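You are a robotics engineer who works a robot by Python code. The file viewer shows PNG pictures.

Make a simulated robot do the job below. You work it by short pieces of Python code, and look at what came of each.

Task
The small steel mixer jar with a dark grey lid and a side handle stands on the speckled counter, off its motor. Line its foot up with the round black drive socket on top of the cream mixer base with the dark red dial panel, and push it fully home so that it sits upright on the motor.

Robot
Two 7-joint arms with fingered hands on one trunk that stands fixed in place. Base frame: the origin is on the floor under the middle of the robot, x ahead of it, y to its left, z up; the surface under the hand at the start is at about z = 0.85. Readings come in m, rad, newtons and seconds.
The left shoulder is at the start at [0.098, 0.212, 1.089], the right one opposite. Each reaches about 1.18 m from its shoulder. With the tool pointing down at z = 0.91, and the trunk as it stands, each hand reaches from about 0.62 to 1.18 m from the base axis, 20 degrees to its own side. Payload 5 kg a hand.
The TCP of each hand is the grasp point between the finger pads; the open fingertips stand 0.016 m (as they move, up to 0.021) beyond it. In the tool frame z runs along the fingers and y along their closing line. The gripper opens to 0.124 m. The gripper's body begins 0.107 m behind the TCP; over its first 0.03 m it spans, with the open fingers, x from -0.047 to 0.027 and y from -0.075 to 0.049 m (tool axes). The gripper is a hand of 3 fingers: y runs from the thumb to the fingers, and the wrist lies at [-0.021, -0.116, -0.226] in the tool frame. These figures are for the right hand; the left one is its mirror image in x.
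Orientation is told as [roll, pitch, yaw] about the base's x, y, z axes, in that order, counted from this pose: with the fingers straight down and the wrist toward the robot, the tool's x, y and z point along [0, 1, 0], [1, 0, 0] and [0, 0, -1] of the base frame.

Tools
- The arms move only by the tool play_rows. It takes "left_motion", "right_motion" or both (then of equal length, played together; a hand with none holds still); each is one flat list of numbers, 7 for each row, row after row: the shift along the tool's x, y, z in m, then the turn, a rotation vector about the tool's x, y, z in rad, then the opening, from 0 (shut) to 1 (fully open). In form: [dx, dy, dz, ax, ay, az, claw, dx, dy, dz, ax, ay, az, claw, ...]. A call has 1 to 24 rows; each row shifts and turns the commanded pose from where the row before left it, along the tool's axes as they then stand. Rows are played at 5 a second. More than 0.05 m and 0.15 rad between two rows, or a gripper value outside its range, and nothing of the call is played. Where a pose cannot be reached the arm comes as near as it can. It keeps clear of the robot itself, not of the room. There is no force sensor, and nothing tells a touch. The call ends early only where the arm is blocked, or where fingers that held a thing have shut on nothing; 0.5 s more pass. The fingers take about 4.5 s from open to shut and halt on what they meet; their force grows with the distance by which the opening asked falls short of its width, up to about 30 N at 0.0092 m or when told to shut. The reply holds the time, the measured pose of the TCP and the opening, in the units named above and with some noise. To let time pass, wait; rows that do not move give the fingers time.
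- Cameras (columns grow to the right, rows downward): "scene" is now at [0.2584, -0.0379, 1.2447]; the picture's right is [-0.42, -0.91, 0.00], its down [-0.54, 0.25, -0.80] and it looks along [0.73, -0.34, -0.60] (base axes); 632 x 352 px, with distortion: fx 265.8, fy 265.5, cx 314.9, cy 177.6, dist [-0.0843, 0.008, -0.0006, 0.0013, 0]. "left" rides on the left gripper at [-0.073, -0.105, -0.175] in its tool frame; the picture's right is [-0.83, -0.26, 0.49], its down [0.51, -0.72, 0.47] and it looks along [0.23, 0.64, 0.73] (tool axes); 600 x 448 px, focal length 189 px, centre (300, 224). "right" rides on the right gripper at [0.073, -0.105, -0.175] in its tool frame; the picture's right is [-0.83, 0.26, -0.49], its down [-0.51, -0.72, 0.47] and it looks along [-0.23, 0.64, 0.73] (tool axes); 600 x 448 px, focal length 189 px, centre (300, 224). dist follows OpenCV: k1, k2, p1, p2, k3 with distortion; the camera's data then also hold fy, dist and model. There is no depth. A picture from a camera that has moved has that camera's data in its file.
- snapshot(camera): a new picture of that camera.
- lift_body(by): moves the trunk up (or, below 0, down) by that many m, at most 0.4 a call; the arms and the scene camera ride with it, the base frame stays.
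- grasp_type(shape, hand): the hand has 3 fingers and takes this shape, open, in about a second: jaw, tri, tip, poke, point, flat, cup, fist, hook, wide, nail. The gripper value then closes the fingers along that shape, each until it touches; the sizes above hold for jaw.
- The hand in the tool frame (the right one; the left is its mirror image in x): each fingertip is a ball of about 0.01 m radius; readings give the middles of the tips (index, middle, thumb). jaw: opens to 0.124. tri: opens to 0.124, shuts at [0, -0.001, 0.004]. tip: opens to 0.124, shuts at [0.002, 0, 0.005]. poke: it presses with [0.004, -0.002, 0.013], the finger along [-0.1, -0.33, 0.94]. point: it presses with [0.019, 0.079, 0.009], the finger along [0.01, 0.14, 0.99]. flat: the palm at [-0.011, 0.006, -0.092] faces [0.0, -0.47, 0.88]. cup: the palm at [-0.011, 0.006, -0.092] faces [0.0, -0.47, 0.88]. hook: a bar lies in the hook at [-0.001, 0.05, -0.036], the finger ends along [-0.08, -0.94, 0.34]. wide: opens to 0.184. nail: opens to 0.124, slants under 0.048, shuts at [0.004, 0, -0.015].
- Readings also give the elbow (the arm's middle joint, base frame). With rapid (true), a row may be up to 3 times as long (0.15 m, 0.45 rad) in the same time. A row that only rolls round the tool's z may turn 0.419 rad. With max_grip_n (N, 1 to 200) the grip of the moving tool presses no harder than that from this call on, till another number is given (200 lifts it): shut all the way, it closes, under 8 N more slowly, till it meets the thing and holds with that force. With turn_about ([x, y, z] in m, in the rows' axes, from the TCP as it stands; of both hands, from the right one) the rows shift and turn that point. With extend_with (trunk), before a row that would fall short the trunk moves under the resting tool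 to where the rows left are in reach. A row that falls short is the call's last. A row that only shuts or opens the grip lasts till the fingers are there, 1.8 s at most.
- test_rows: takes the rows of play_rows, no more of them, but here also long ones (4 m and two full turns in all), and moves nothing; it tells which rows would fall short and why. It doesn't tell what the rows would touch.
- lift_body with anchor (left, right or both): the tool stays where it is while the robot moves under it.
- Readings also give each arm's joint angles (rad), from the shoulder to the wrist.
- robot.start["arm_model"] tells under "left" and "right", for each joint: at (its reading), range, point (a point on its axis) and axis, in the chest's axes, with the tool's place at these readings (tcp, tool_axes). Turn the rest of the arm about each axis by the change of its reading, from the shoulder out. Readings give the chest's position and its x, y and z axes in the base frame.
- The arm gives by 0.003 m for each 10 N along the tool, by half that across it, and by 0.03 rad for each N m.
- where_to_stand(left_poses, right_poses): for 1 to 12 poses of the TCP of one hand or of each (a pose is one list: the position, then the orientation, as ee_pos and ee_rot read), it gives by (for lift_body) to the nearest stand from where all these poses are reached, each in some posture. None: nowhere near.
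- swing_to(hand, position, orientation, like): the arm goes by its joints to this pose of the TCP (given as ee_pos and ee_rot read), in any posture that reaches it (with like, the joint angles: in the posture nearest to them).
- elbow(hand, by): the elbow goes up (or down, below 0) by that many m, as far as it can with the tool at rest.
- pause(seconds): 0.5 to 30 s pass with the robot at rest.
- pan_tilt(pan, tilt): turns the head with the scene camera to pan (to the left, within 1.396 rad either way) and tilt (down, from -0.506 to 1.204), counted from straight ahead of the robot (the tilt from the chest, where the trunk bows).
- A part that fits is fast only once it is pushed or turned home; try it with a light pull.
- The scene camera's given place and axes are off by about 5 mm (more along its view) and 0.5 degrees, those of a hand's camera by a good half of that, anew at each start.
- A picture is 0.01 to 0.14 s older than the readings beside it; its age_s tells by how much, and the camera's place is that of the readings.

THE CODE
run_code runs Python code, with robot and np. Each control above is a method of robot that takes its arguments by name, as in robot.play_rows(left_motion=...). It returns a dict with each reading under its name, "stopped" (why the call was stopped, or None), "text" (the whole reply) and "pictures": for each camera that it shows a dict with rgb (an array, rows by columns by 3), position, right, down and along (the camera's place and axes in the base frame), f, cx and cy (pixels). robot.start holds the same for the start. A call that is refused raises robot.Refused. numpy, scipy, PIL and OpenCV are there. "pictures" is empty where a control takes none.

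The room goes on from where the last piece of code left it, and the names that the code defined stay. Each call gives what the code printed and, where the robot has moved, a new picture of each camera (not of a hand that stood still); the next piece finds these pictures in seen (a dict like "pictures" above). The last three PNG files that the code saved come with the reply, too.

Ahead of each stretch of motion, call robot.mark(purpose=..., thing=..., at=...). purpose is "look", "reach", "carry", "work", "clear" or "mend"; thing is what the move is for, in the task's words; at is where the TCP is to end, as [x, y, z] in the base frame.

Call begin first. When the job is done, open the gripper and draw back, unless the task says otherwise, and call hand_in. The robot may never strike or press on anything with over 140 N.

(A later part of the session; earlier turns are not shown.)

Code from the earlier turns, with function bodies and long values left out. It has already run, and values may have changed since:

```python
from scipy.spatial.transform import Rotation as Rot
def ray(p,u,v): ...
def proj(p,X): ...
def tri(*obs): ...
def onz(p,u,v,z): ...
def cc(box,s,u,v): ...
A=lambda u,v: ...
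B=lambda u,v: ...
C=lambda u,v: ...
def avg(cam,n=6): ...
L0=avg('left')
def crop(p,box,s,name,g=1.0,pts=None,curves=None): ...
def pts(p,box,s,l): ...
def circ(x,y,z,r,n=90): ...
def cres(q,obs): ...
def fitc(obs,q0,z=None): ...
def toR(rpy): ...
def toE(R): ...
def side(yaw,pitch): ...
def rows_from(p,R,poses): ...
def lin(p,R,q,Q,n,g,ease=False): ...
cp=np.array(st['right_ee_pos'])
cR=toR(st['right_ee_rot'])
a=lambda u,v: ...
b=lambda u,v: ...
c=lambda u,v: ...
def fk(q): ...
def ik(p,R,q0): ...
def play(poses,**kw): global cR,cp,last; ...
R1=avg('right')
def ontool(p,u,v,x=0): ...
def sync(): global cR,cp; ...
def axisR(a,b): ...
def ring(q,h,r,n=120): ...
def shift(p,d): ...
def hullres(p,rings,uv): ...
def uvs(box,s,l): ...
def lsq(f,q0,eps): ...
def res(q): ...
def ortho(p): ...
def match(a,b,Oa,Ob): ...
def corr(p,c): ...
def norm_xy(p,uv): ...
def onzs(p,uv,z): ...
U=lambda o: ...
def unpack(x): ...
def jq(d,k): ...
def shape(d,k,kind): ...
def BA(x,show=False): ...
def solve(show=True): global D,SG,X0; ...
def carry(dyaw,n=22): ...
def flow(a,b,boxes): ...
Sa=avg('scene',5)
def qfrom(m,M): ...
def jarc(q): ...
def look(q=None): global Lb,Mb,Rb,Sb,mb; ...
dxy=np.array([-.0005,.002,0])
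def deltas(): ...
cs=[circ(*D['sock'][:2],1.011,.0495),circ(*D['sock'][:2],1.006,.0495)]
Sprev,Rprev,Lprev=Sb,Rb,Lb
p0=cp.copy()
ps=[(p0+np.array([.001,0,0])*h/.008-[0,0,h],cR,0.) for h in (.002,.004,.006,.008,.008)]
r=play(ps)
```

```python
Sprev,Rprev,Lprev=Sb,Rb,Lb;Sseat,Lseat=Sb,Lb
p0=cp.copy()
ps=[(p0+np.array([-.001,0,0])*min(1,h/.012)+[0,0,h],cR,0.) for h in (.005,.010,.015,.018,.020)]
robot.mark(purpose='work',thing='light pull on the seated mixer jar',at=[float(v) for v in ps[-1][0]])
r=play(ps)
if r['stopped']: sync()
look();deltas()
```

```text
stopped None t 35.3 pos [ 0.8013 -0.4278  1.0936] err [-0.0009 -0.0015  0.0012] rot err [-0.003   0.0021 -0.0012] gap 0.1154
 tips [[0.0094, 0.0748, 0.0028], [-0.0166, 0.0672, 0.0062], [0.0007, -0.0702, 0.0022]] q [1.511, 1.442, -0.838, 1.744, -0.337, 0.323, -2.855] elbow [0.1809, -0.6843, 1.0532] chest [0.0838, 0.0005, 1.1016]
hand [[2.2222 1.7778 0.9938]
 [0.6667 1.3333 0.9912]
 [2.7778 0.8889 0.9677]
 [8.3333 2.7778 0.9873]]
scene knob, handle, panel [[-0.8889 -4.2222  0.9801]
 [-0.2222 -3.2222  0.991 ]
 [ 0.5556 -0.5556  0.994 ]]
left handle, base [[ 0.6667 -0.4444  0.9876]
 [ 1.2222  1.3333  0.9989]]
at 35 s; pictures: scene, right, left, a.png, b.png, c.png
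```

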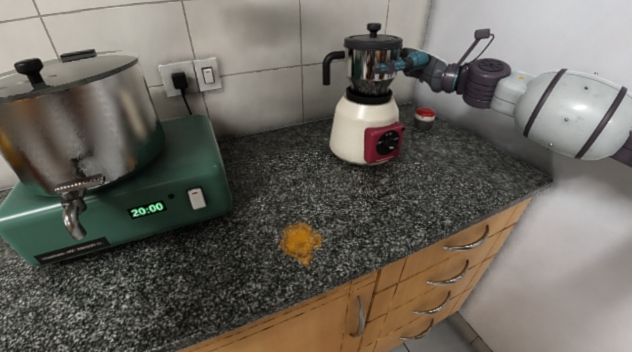

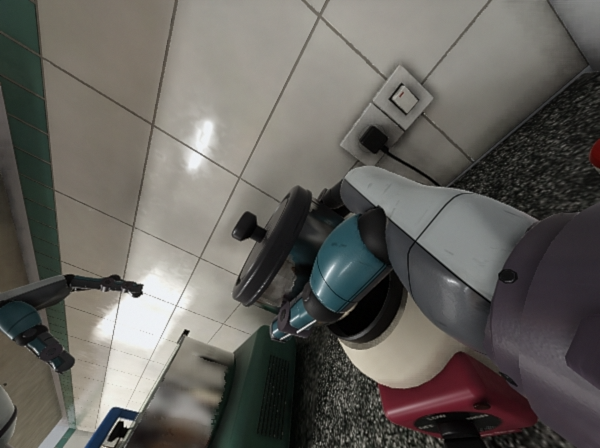

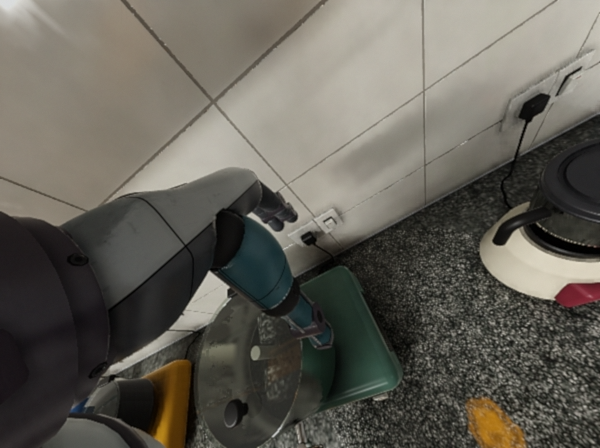

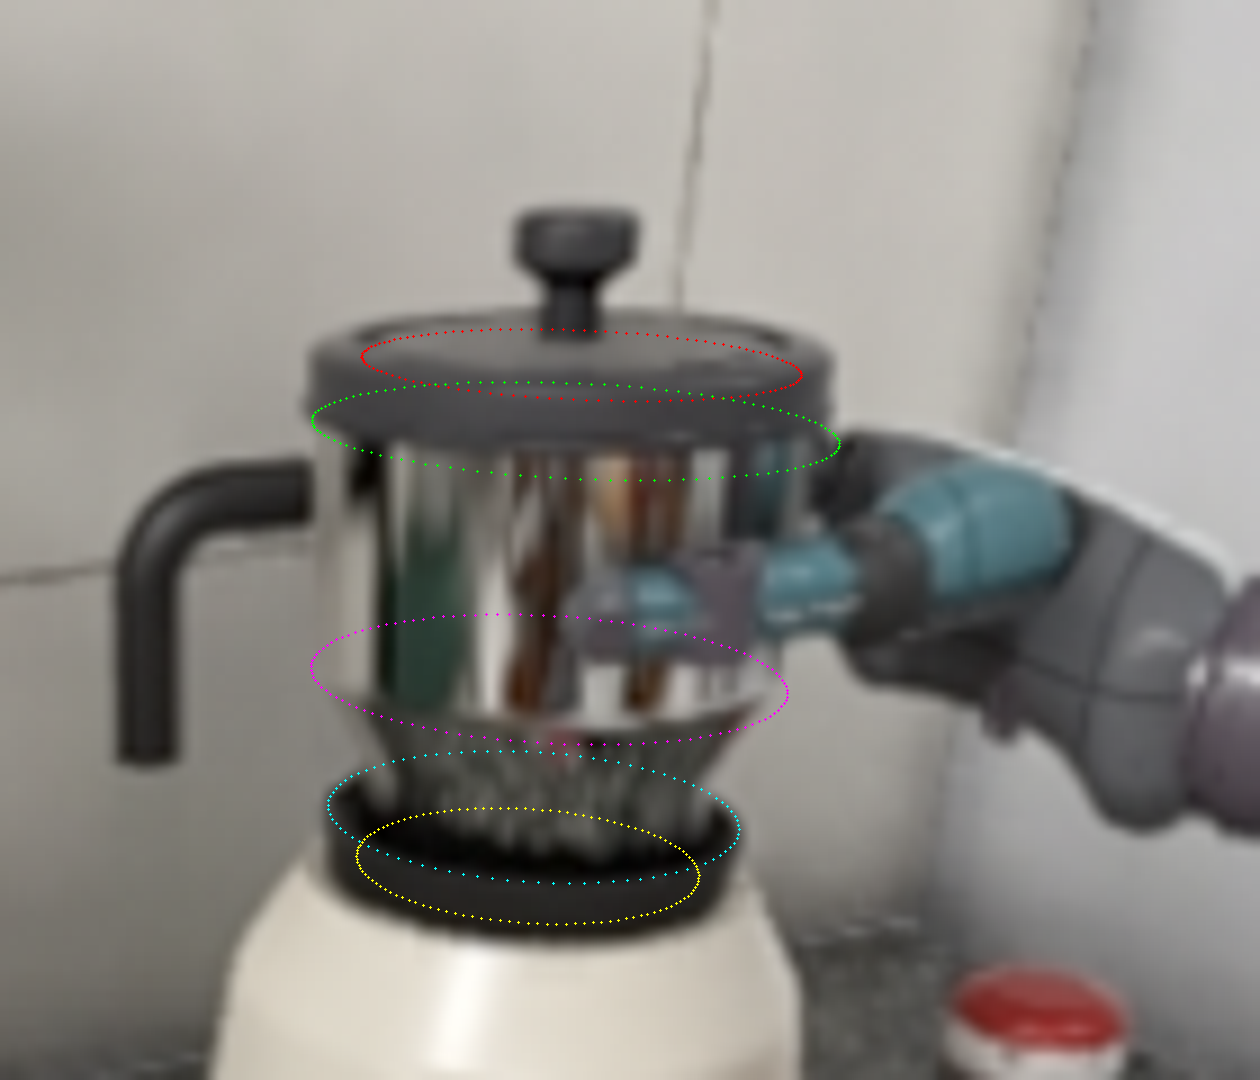

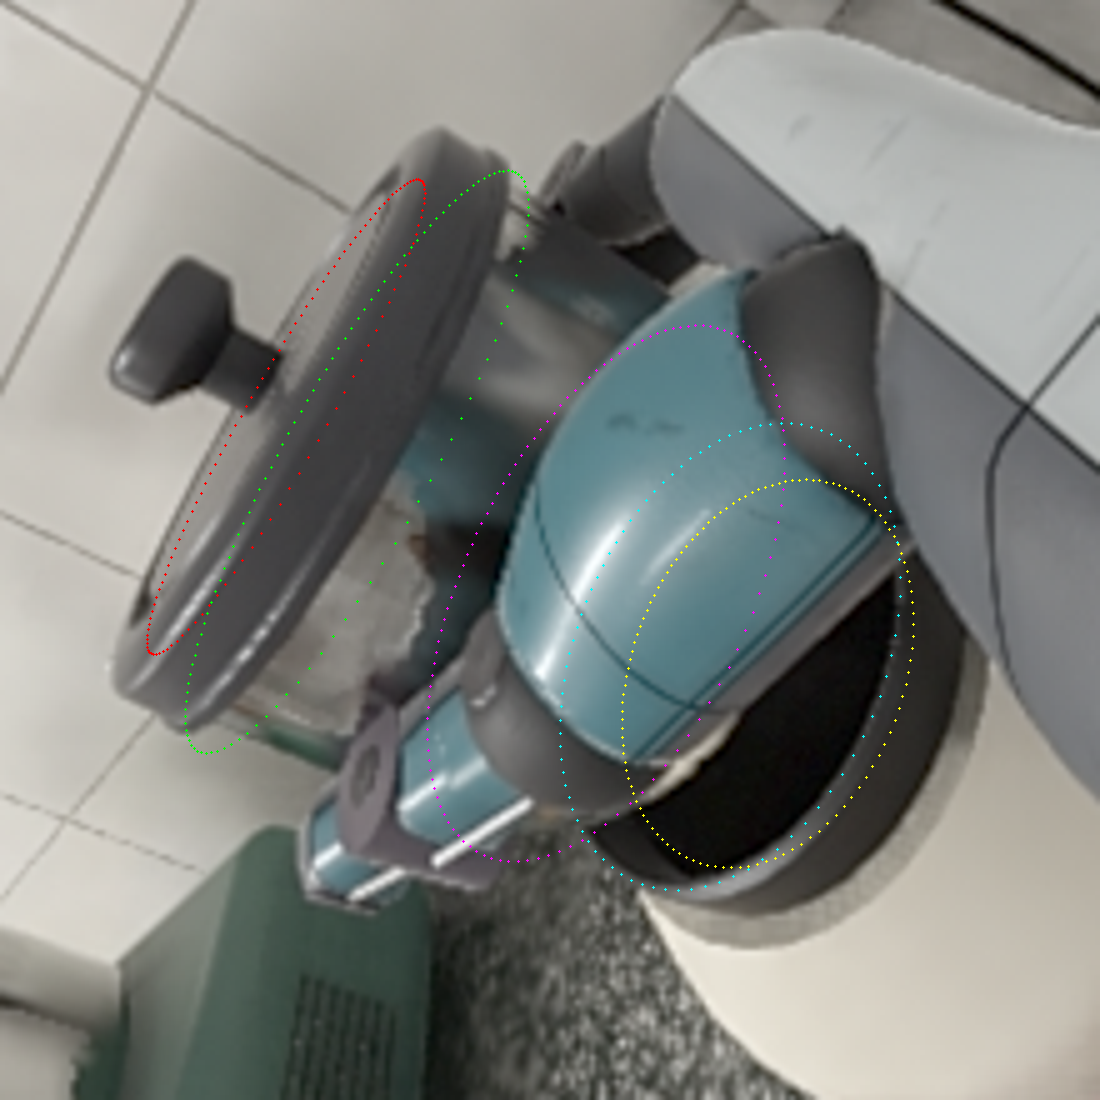

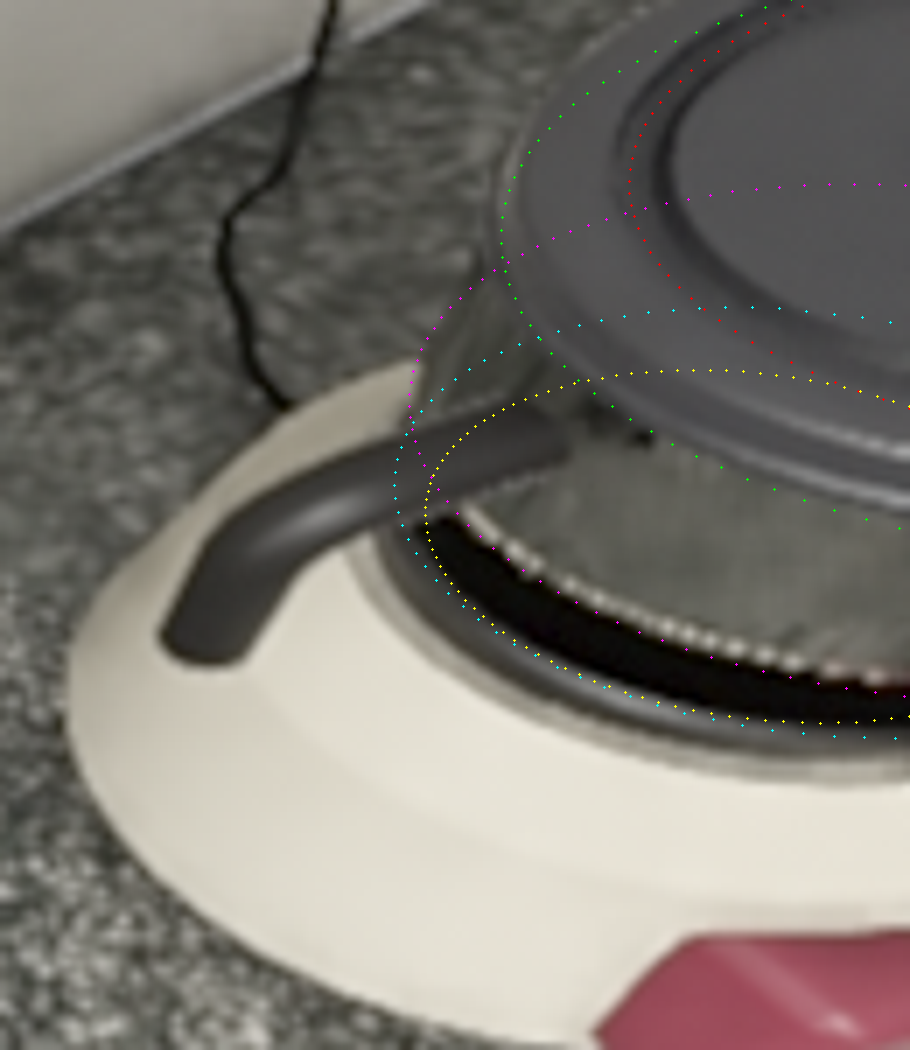

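```python
p0=cp.copy();R0_=cR.copy()
Qn=Rot.from_rotvec(np.radians(.7)*np.array([.95,-.3,0])).as_matrix()@cR
dxy=np.array([.0008,-.0005,0])
ps=[(p0+[0,0,.008],R0_,0.),(p0+dxy*.5+[0,0,.018],Qn,0.),(p0+dxy+[0,0,.024],Qn,0.),(p0+dxy+[0,0,.024],Qn,0.)]
ps+=[(p0+dxy+[0,0,h],Qn,0.) for h in (.018,.011,.005,0,-.005,-.010,-.015)]
ps+=[(p0+dxy+[.0015,0,h],Qn,0.) for h in (-.020,-.024,-.027,-.030,-.030,-.030)]
t=robot.test_rows(right_motion=rows_from(cp,cR,ps));print(t['text'])
if 'every row' in t['text']:
    robot.mark(purpose='work',thing='push the mixer jar home in the drive socket',at=[float(v) for v in ps[-1][0]])
    r=play(ps)
    if r['stopped']: sync()
    Rprev=Rb;look();deltas()
```

```text
every row is in reach
right fingertips at the last pose, as now bent (base frame): [[0.877, -0.45, 1.07], [0.87, -0.445, 1.046], [0.74, -0.402, 1.066]]
stopped None t 38.8 pos [ 0.8001 -0.4281  1.082 ] err [-0.0044 -0.0013  0.0196] rot err [-0.02   -0.0295 -0.0105] gap 0.1154
 tips [[0.0122, 0.0746, 0.0029], [-0.0138, 0.0652, 0.0056], [0.009, -0.0696, 0.0018]] q [1.227, 1.389, -0.536, 1.738, -0.415, 0.323, -2.855] elbow [0.1827, -0.6792, 1.0208] chest [0.0782, 0.0004, 1.1021]
hand [[-5.6667 -3.4444  0.9887]
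 [-5.     -2.6667  0.9234]
 [-8.3333 -3.4444  0.9585]
 [-8.3333 -3.2222  0.8236]]
scene knob, handle, panel [[-0.5556  0.3333  0.9991]
 [-0.5556  0.2222  1.0033]
 [-0.1111  0.      0.9996]]
left handle, base [[-1.1111 -0.5556  0.9971]
 [-0.4444 -0.4444  1.0013]]
at 39 s; pictures: scene, right, left, a.png, b.png, c.png
```

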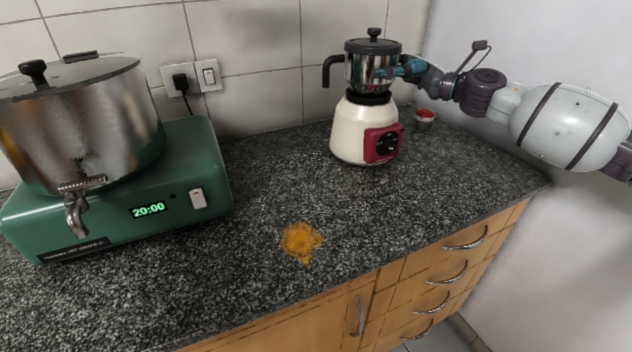

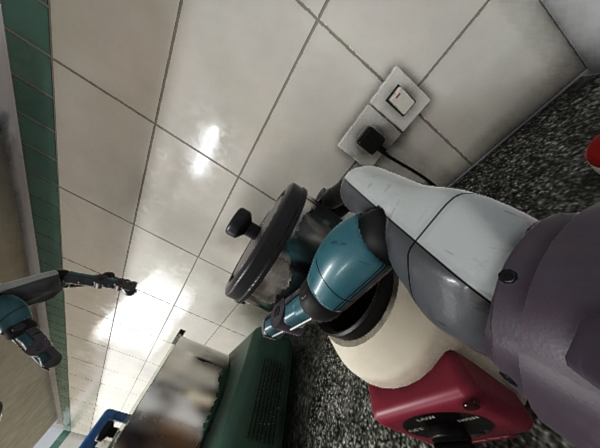

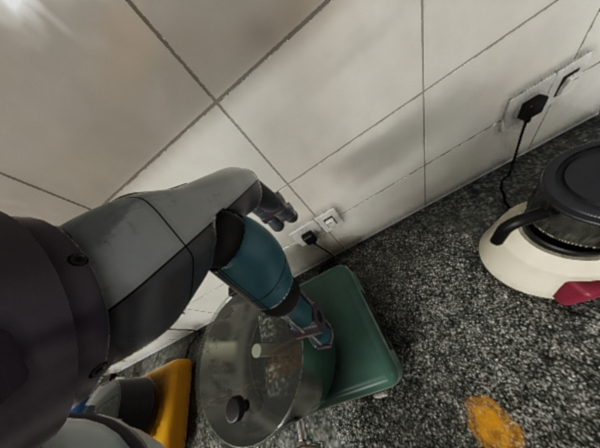

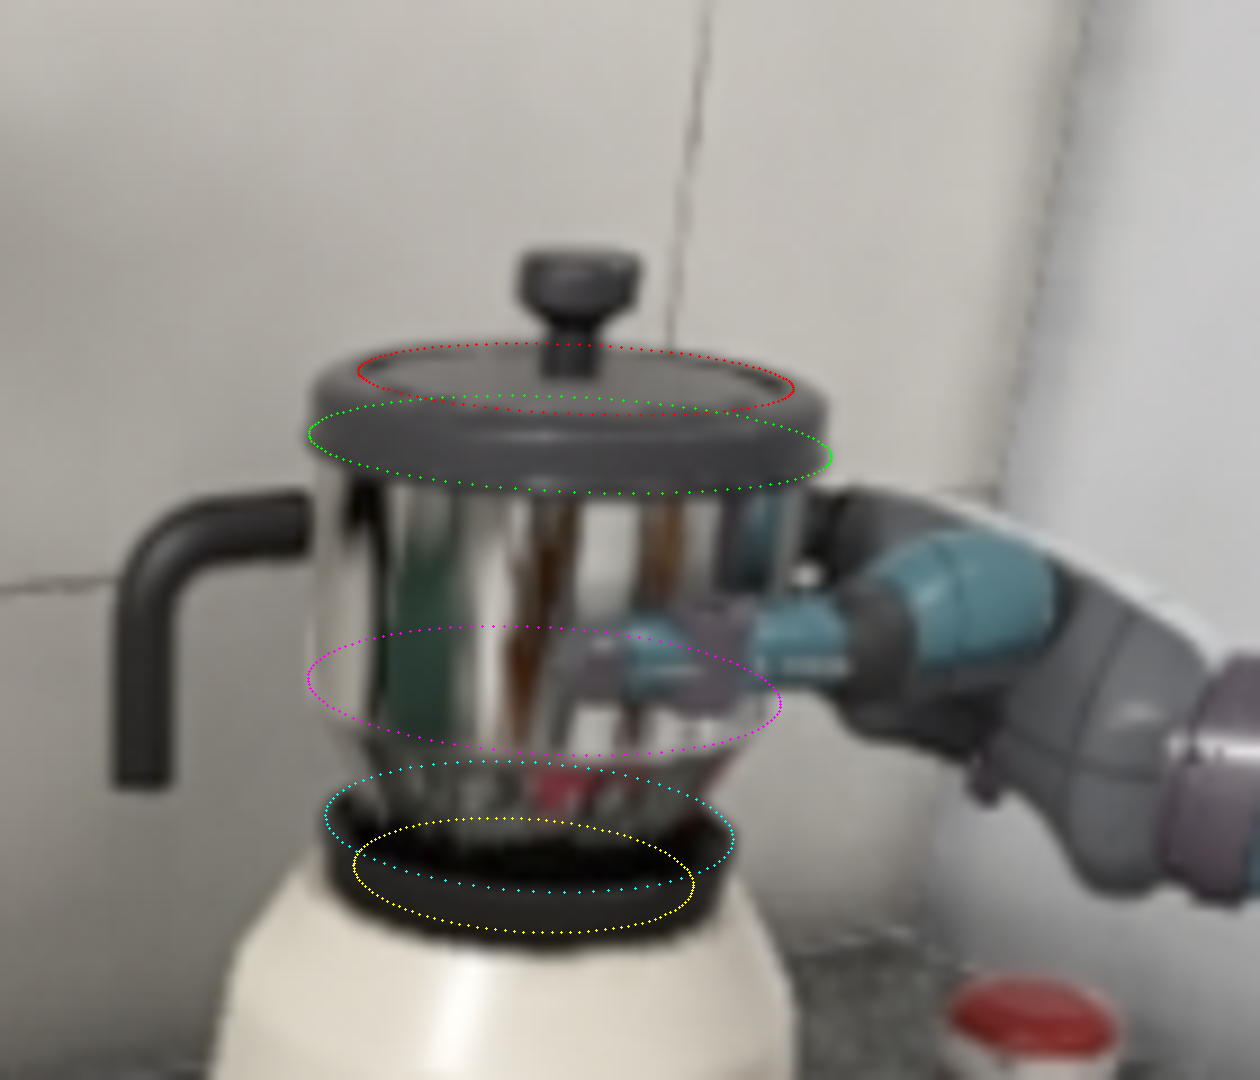

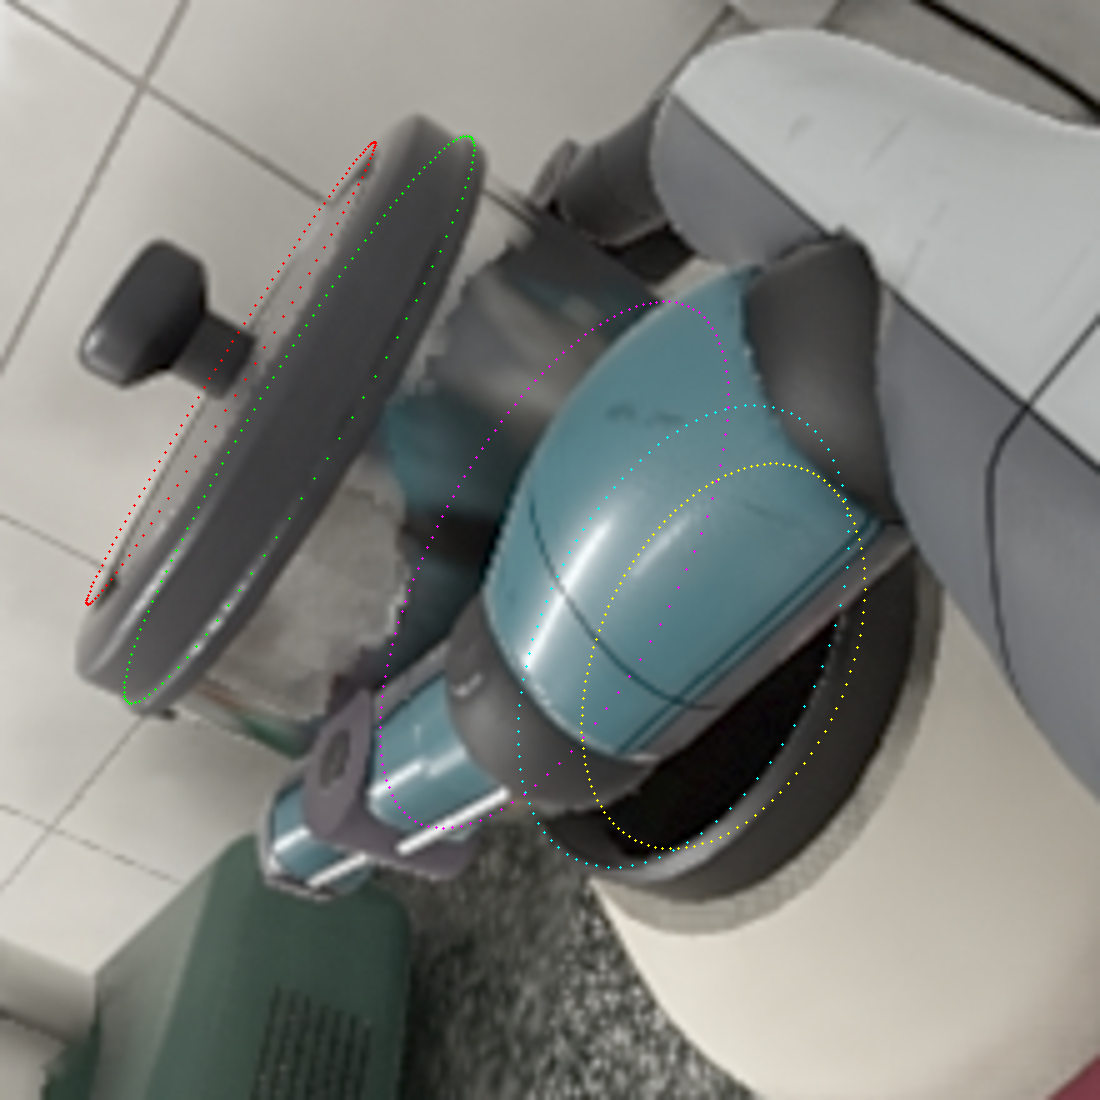

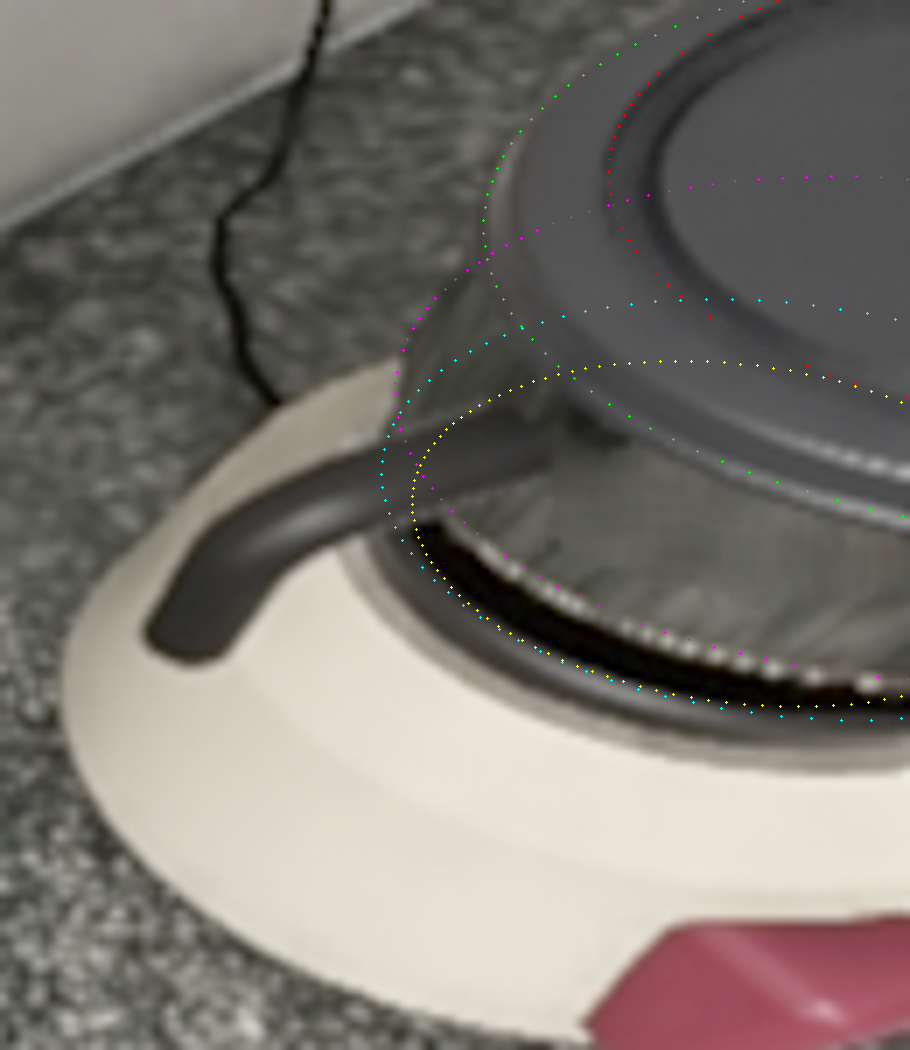

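```python
Sprev,Rprev,Lprev=Sb,Rb,Lb
p0=cp.copy();b=p0+[-.0015,0,0]
robot.mark(purpose='work',thing='light pull on the seated mixer jar',at=[float(b[0]),float(b[1]),1.0875])
play([(np.r_[b[:2],z],cR,0.) for z in (1.068,1.074,1.079,1.082)])
look();deltas()
Sprev,Rprev,Lprev=Sb,Rb,Lb;Sneut,Rneut,Lneut=Sb,Rb,Lb
play([(np.r_[b[:2],z],cR,0.) for z in (1.085,1.0875)])
look();deltas()
```

```text
stopped None t 40.0 pos [ 0.8027 -0.4269  1.0865] err [-0.0003 -0.0001  0.0045] rot err [-0.0012 -0.0129 -0.0047] gap 0.1155
 tips [[0.0093, 0.0744, 0.002], [-0.0161, 0.0666, 0.0055], [0.0056, -0.07, 0.0012]] q [1.206, 1.381, -0.492, 1.742, -0.497, 0.34, -2.752] elbow [0.1822, -0.6777, 1.0197] chest [0.0829, -0.0012, 1.1017]
hand [[1.8889 2.4444 0.9951]
 [0.7778 1.4444 0.9905]
 [3.5556 1.8889 0.9587]
 [5.4444 1.3333 0.9973]]
scene knob, handle, panel [[-0.5556 -1.7778  0.9932]
 [-0.3333 -1.1111  0.9998]
 [ 0.4444 -0.4444  0.9951]]
left handle, base [[0.5556 1.1111 0.9971]
 [1.4444 1.4444 0.9999]]
stopped None t 40.8 pos [ 0.8022 -0.4273  1.0905] err [-0.0008 -0.0005  0.003 ] rot err [-0.0015  0.001  -0.0005] gap 0.1155
 tips [[0.008, 0.0743, 0.0031], [-0.0173, 0.0672, 0.0051], [0.0044, -0.071, 0.0022]] q [1.232, 1.388, -0.513, 1.744, -0.517, 0.346, -2.717] elbow [0.1841, -0.6796, 1.0239] chest [0.0834, -0.0015, 1.1017]
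hand [[ 0.6667  0.7778  0.9971]
 [-0.2222  0.4444  0.9904]
 [ 0.4444  0.4444  0.9707]
 [ 3.3333  0.4444  0.9953]]
scene knob, handle, panel [[-0.7778 -1.3333  0.9933]
 [-0.1111 -0.5556  0.9982]
 [ 0.     -0.1111  0.9991]]
left handle, base [[0.5556 0.4444 0.9985]
 [0.3333 0.3333 1.0006]]
at 41 s; pictures: scene, right, left, a.png, b.png, c.png
```

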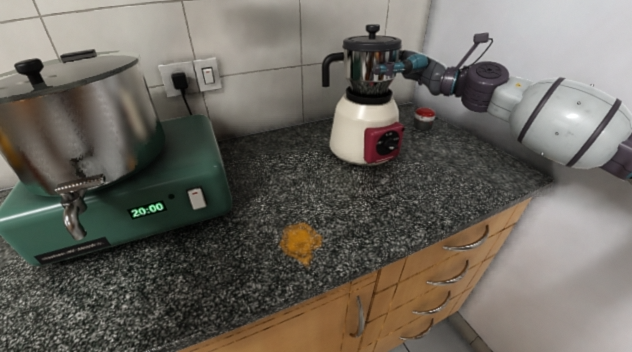

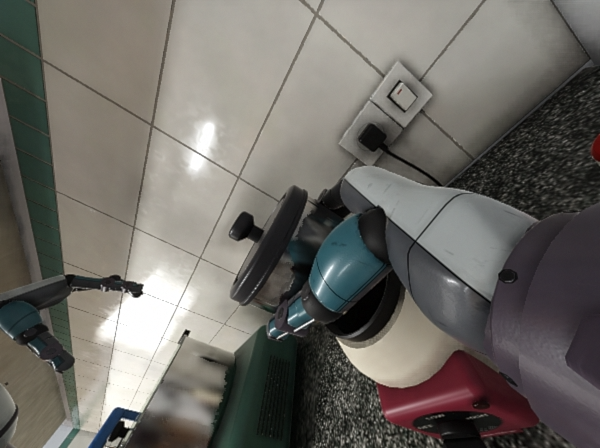

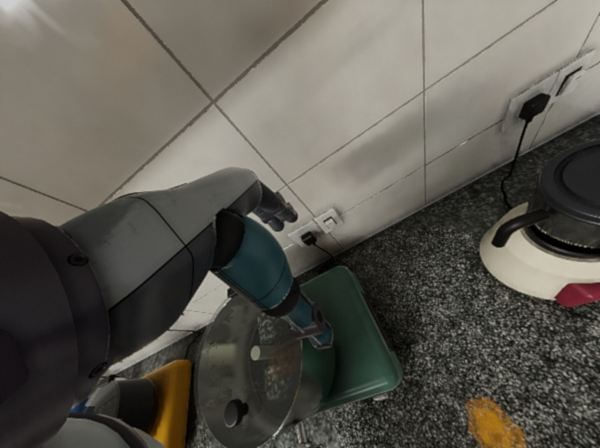

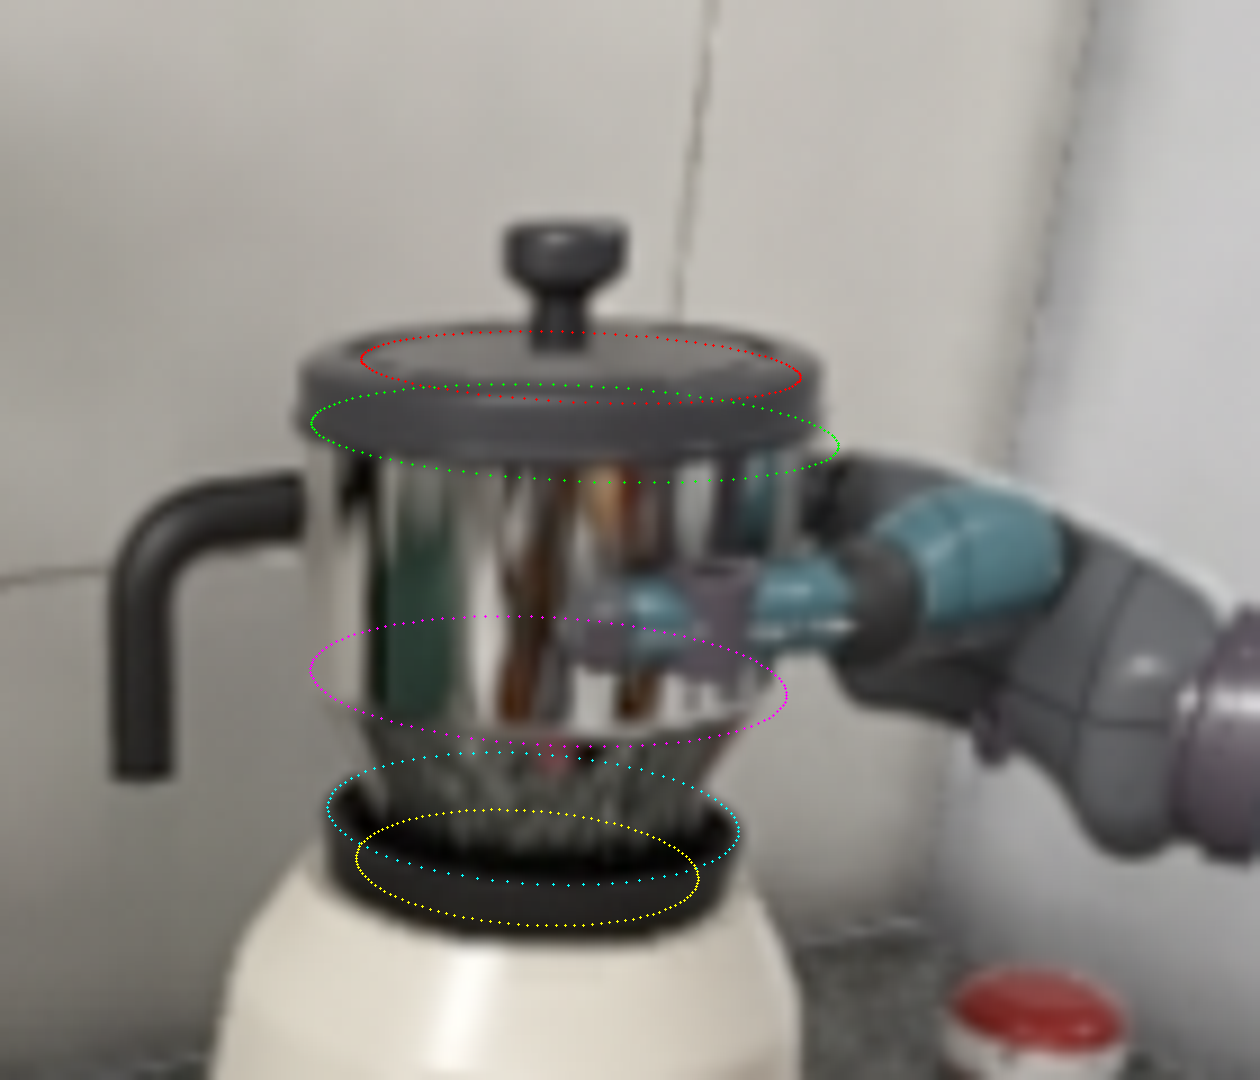

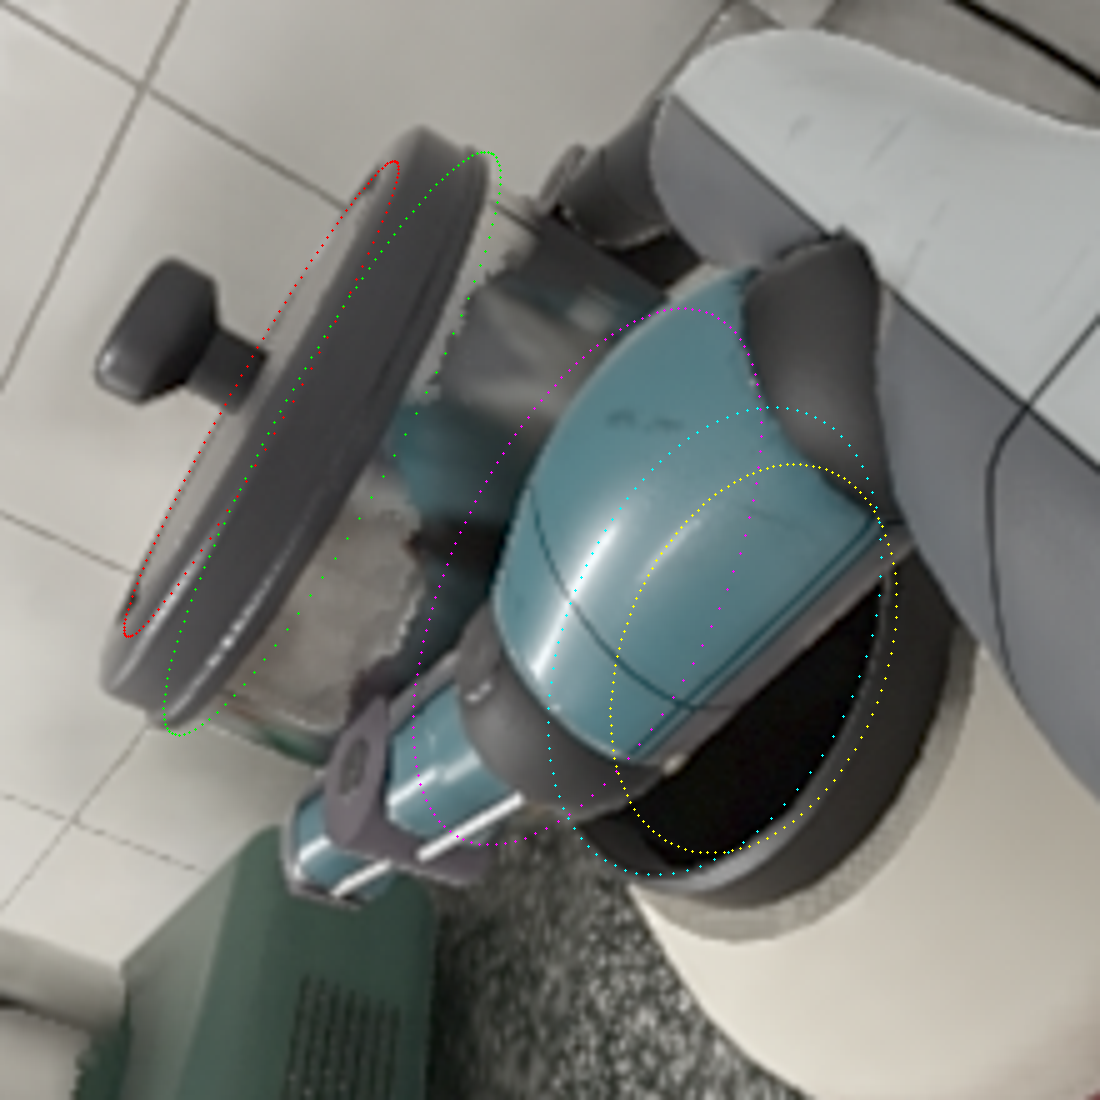

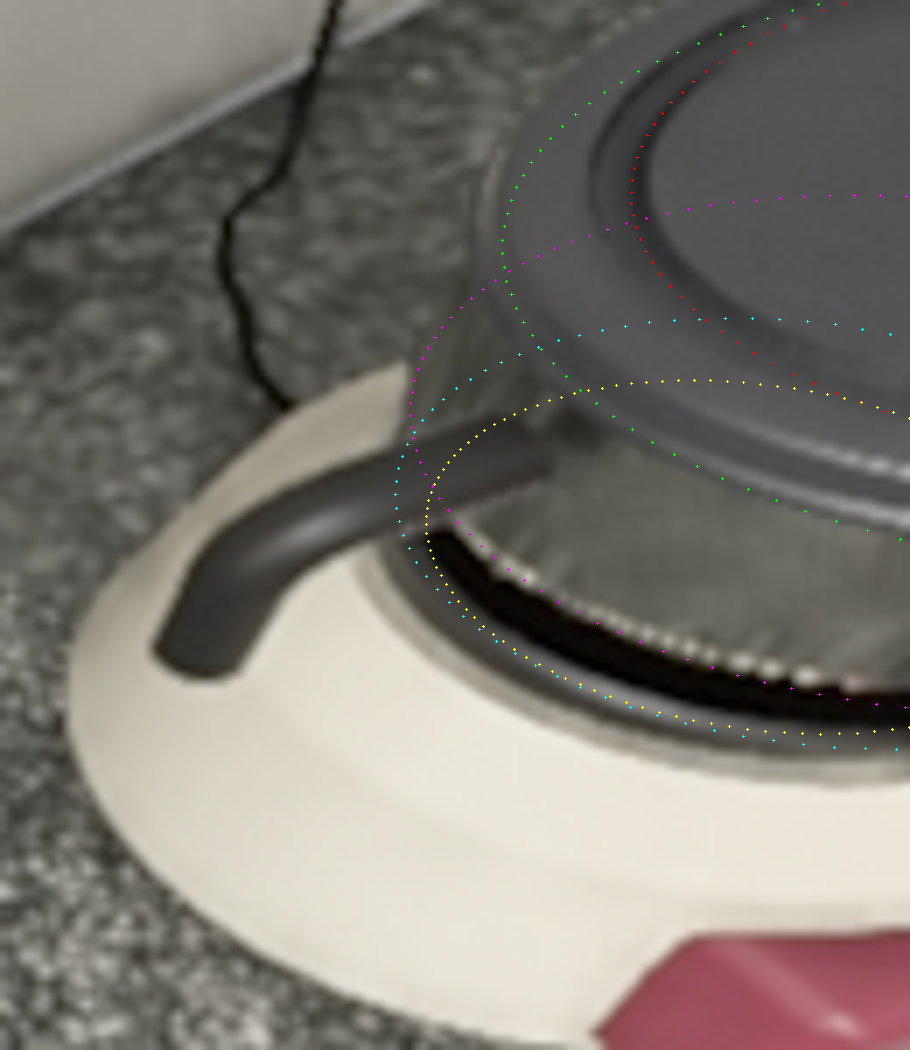

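```python
p0=cp.copy()
Qn=Rot.from_rotvec(np.radians(2.0)*np.array([.95,-.3,0])).as_matrix()@cR
e=p0+[0,-.0005,.042]
ps=lin(cp,cR,e,Qn,6,0.,ease=True)
robot.mark(purpose='work',thing='lift the mixer jar clear to press it home again',at=[float(v) for v in e])
r=play(ps)
if r['stopped']: sync()
look(np.r_[D['sock'][:2],1.056,0,0])
Sc,Rc,Lc,mc,Mc=Sb,Rb,Lb,mb,Mb
```

```text
stopped None t 42.4 pos [ 0.8026 -0.4279  1.1311] err [-0.0004 -0.0006  0.0016] rot err [-0.0052 -0.0011  0.0006] gap 0.1155
 tips [[0.008, 0.0743, 0.0031], [-0.0173, 0.0672, 0.0051], [0.0044, -0.071, 0.0022]] q [1.314, 1.395, -0.538, 1.742, -0.565, 0.356, -2.616] elbow [0.1863, -0.6786, 1.032] chest [0.0822, -0.0005, 1.1032]
at 42 s; pictures: scene, right, a.png, b.png, c.png
```

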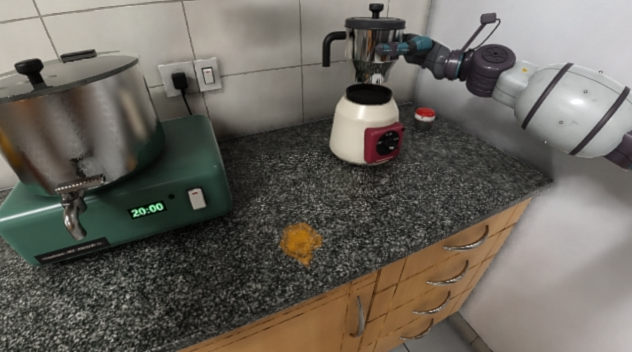

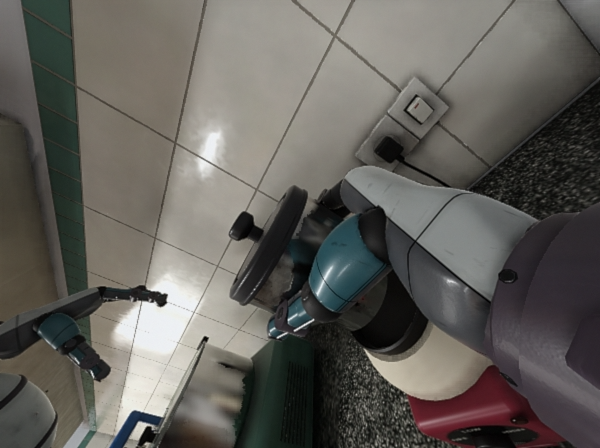

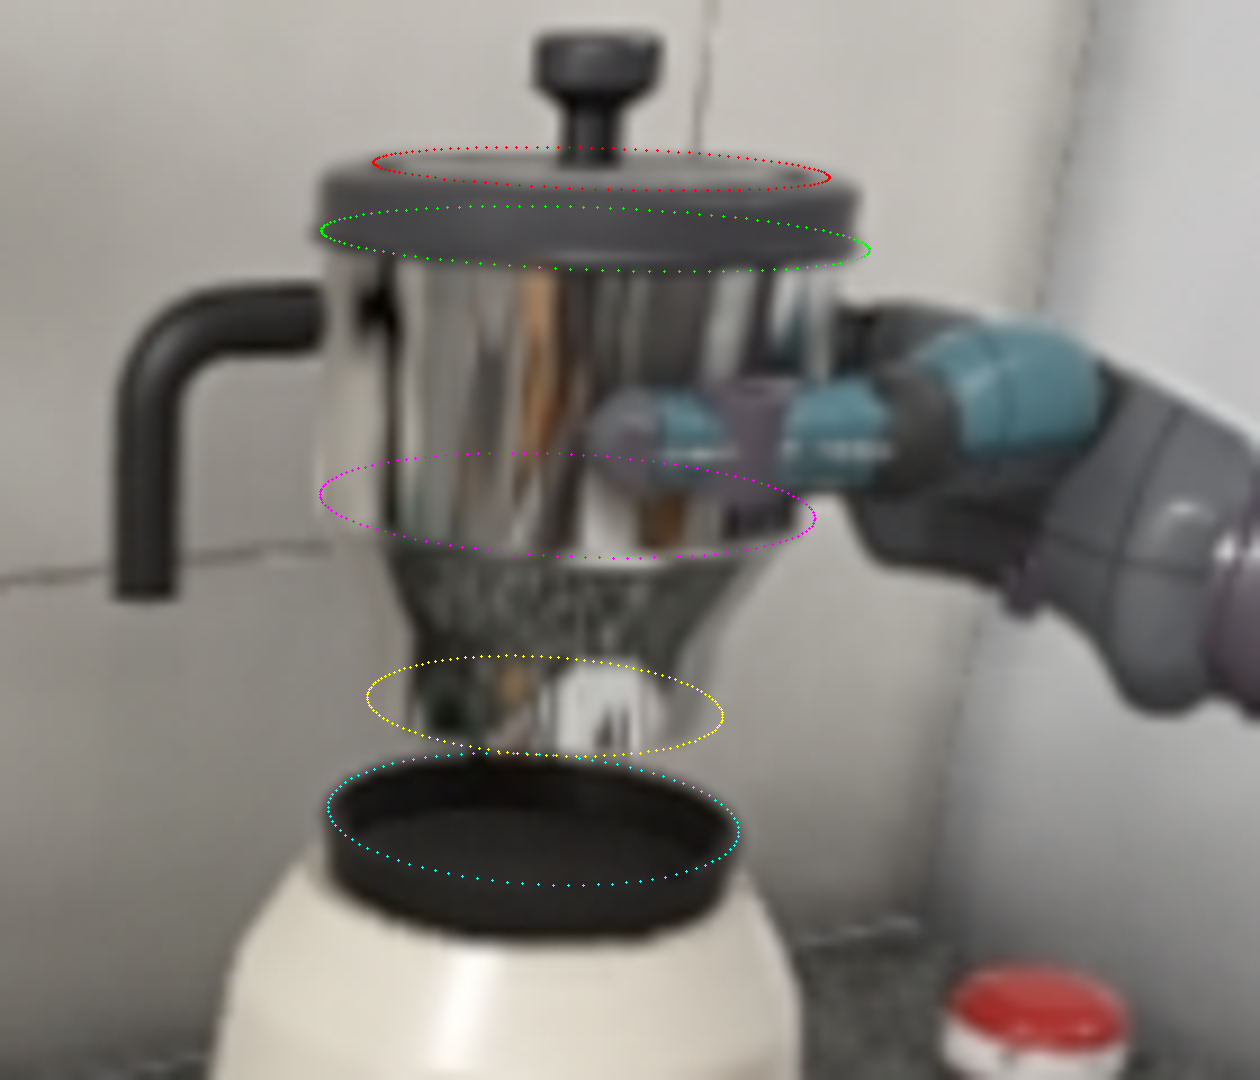

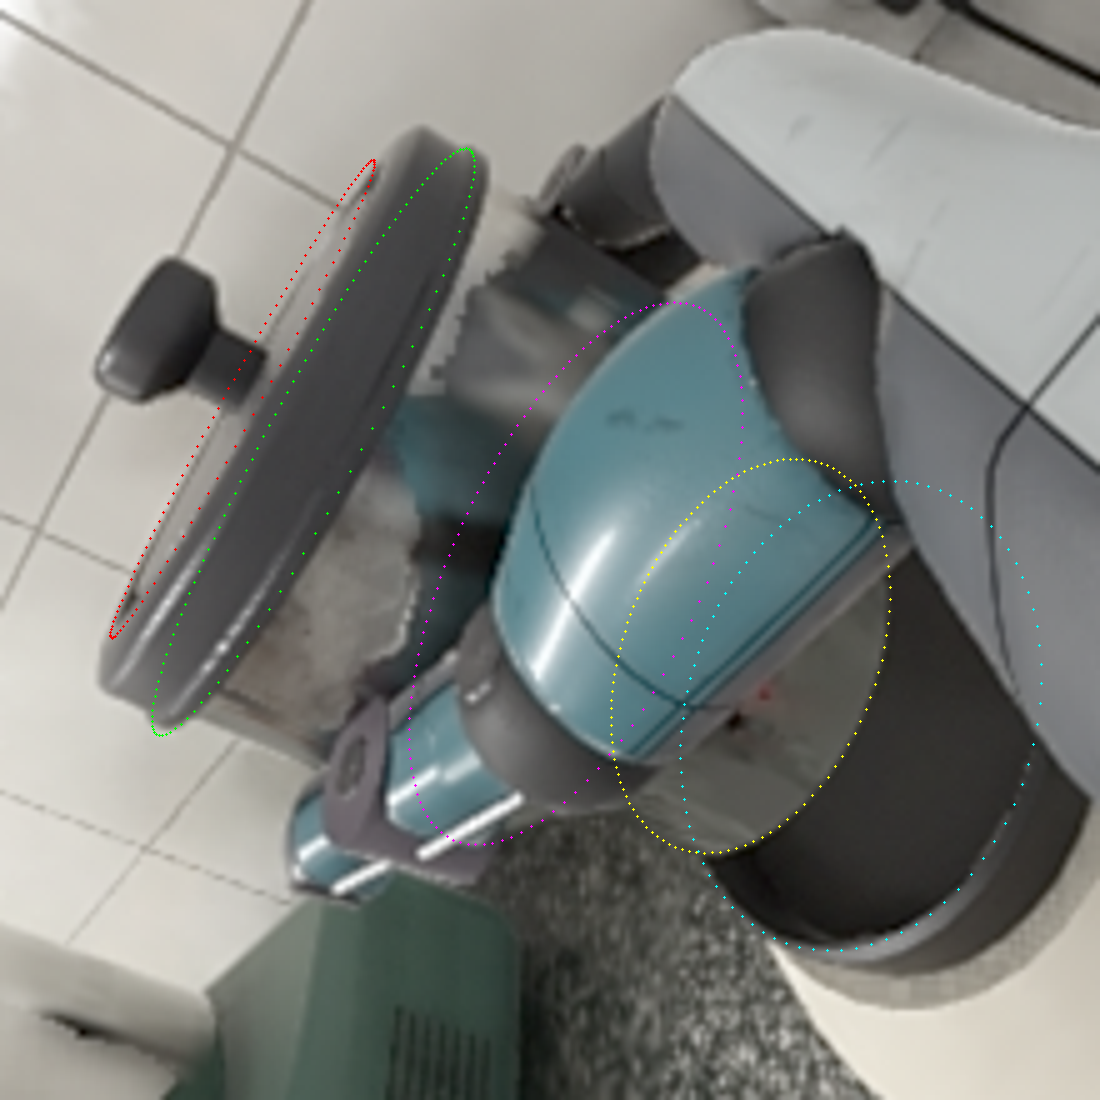

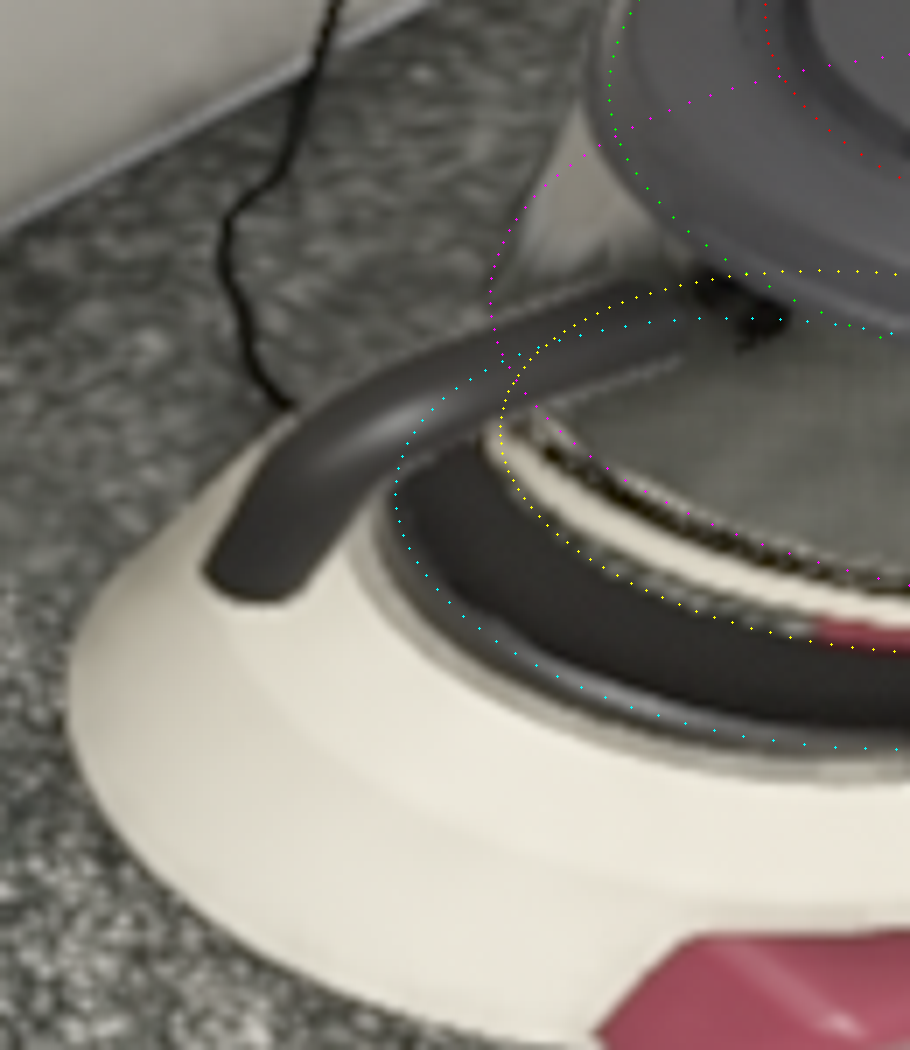

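```python
p0=cp.copy();Rn=cR.copy();dxy=np.array([-.0005,-.001,0]);N=p0+dxy-[0,0,.044]
def pressed(d): 
    k=d/.014
    return (N+np.array([.0025*k,0,-d]),Rot.from_rotvec(np.array([.010,.018,.004])*k).as_matrix()@Rn,0.)
ps=[(p0+dxy*min(1,h/.018)-[0,0,h],Rn,0.) for h in (.005,.013,.022,.030,.036,.040,.044)]+[pressed(d) for d in (.004,.008,.012,.016,.018,.018,.018)]
robot.mark(purpose='work',thing='push the mixer jar home in the drive socket',at=[float(v) for v in ps[-1][0]])
r=play(ps)
if r['stopped']: sync()
Sprev,Lprev,Rprev=Sseat,Lseat,Rb
look();deltas();Sseat2,Lseat2,Rseat2=Sb,Lb,Rb
```

```text
stopped None t 45.4 pos [ 0.8002 -0.4293  1.0826] err [-0.0056 -0.001   0.0151] rot err [-0.0201 -0.0331 -0.0075] gap 0.1151
 tips [[0.0112, 0.0729, 0.0036], [-0.0144, 0.0665, 0.0048], [0.0062, -0.0694, 0.0019]] q [1.103, 1.333, -0.37, 1.731, -0.532, 0.358, -2.735] elbow [0.1823, -0.6718, 0.9955] chest [0.0787, 0.0007, 1.1028]
hand [[-3.2222 -0.6667  0.9797]
 [-3.5556 -1.2222  0.961 ]
 [-3.4444 -0.4444  0.9754]
 [-3.4444 -0.4444  0.345 ]]
scene knob, handle, panel [[-0.5556  0.2222  0.9986]
 [-0.2222  0.3333  1.001 ]
 [-0.2222  0.1111  0.998 ]]
left handle, base [[ 0.2222  0.4444  0.9985]
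 [-0.4444 -0.3333  1.0014]]
at 45 s; pictures: scene, right, left, a.png, b.png, c.png
```

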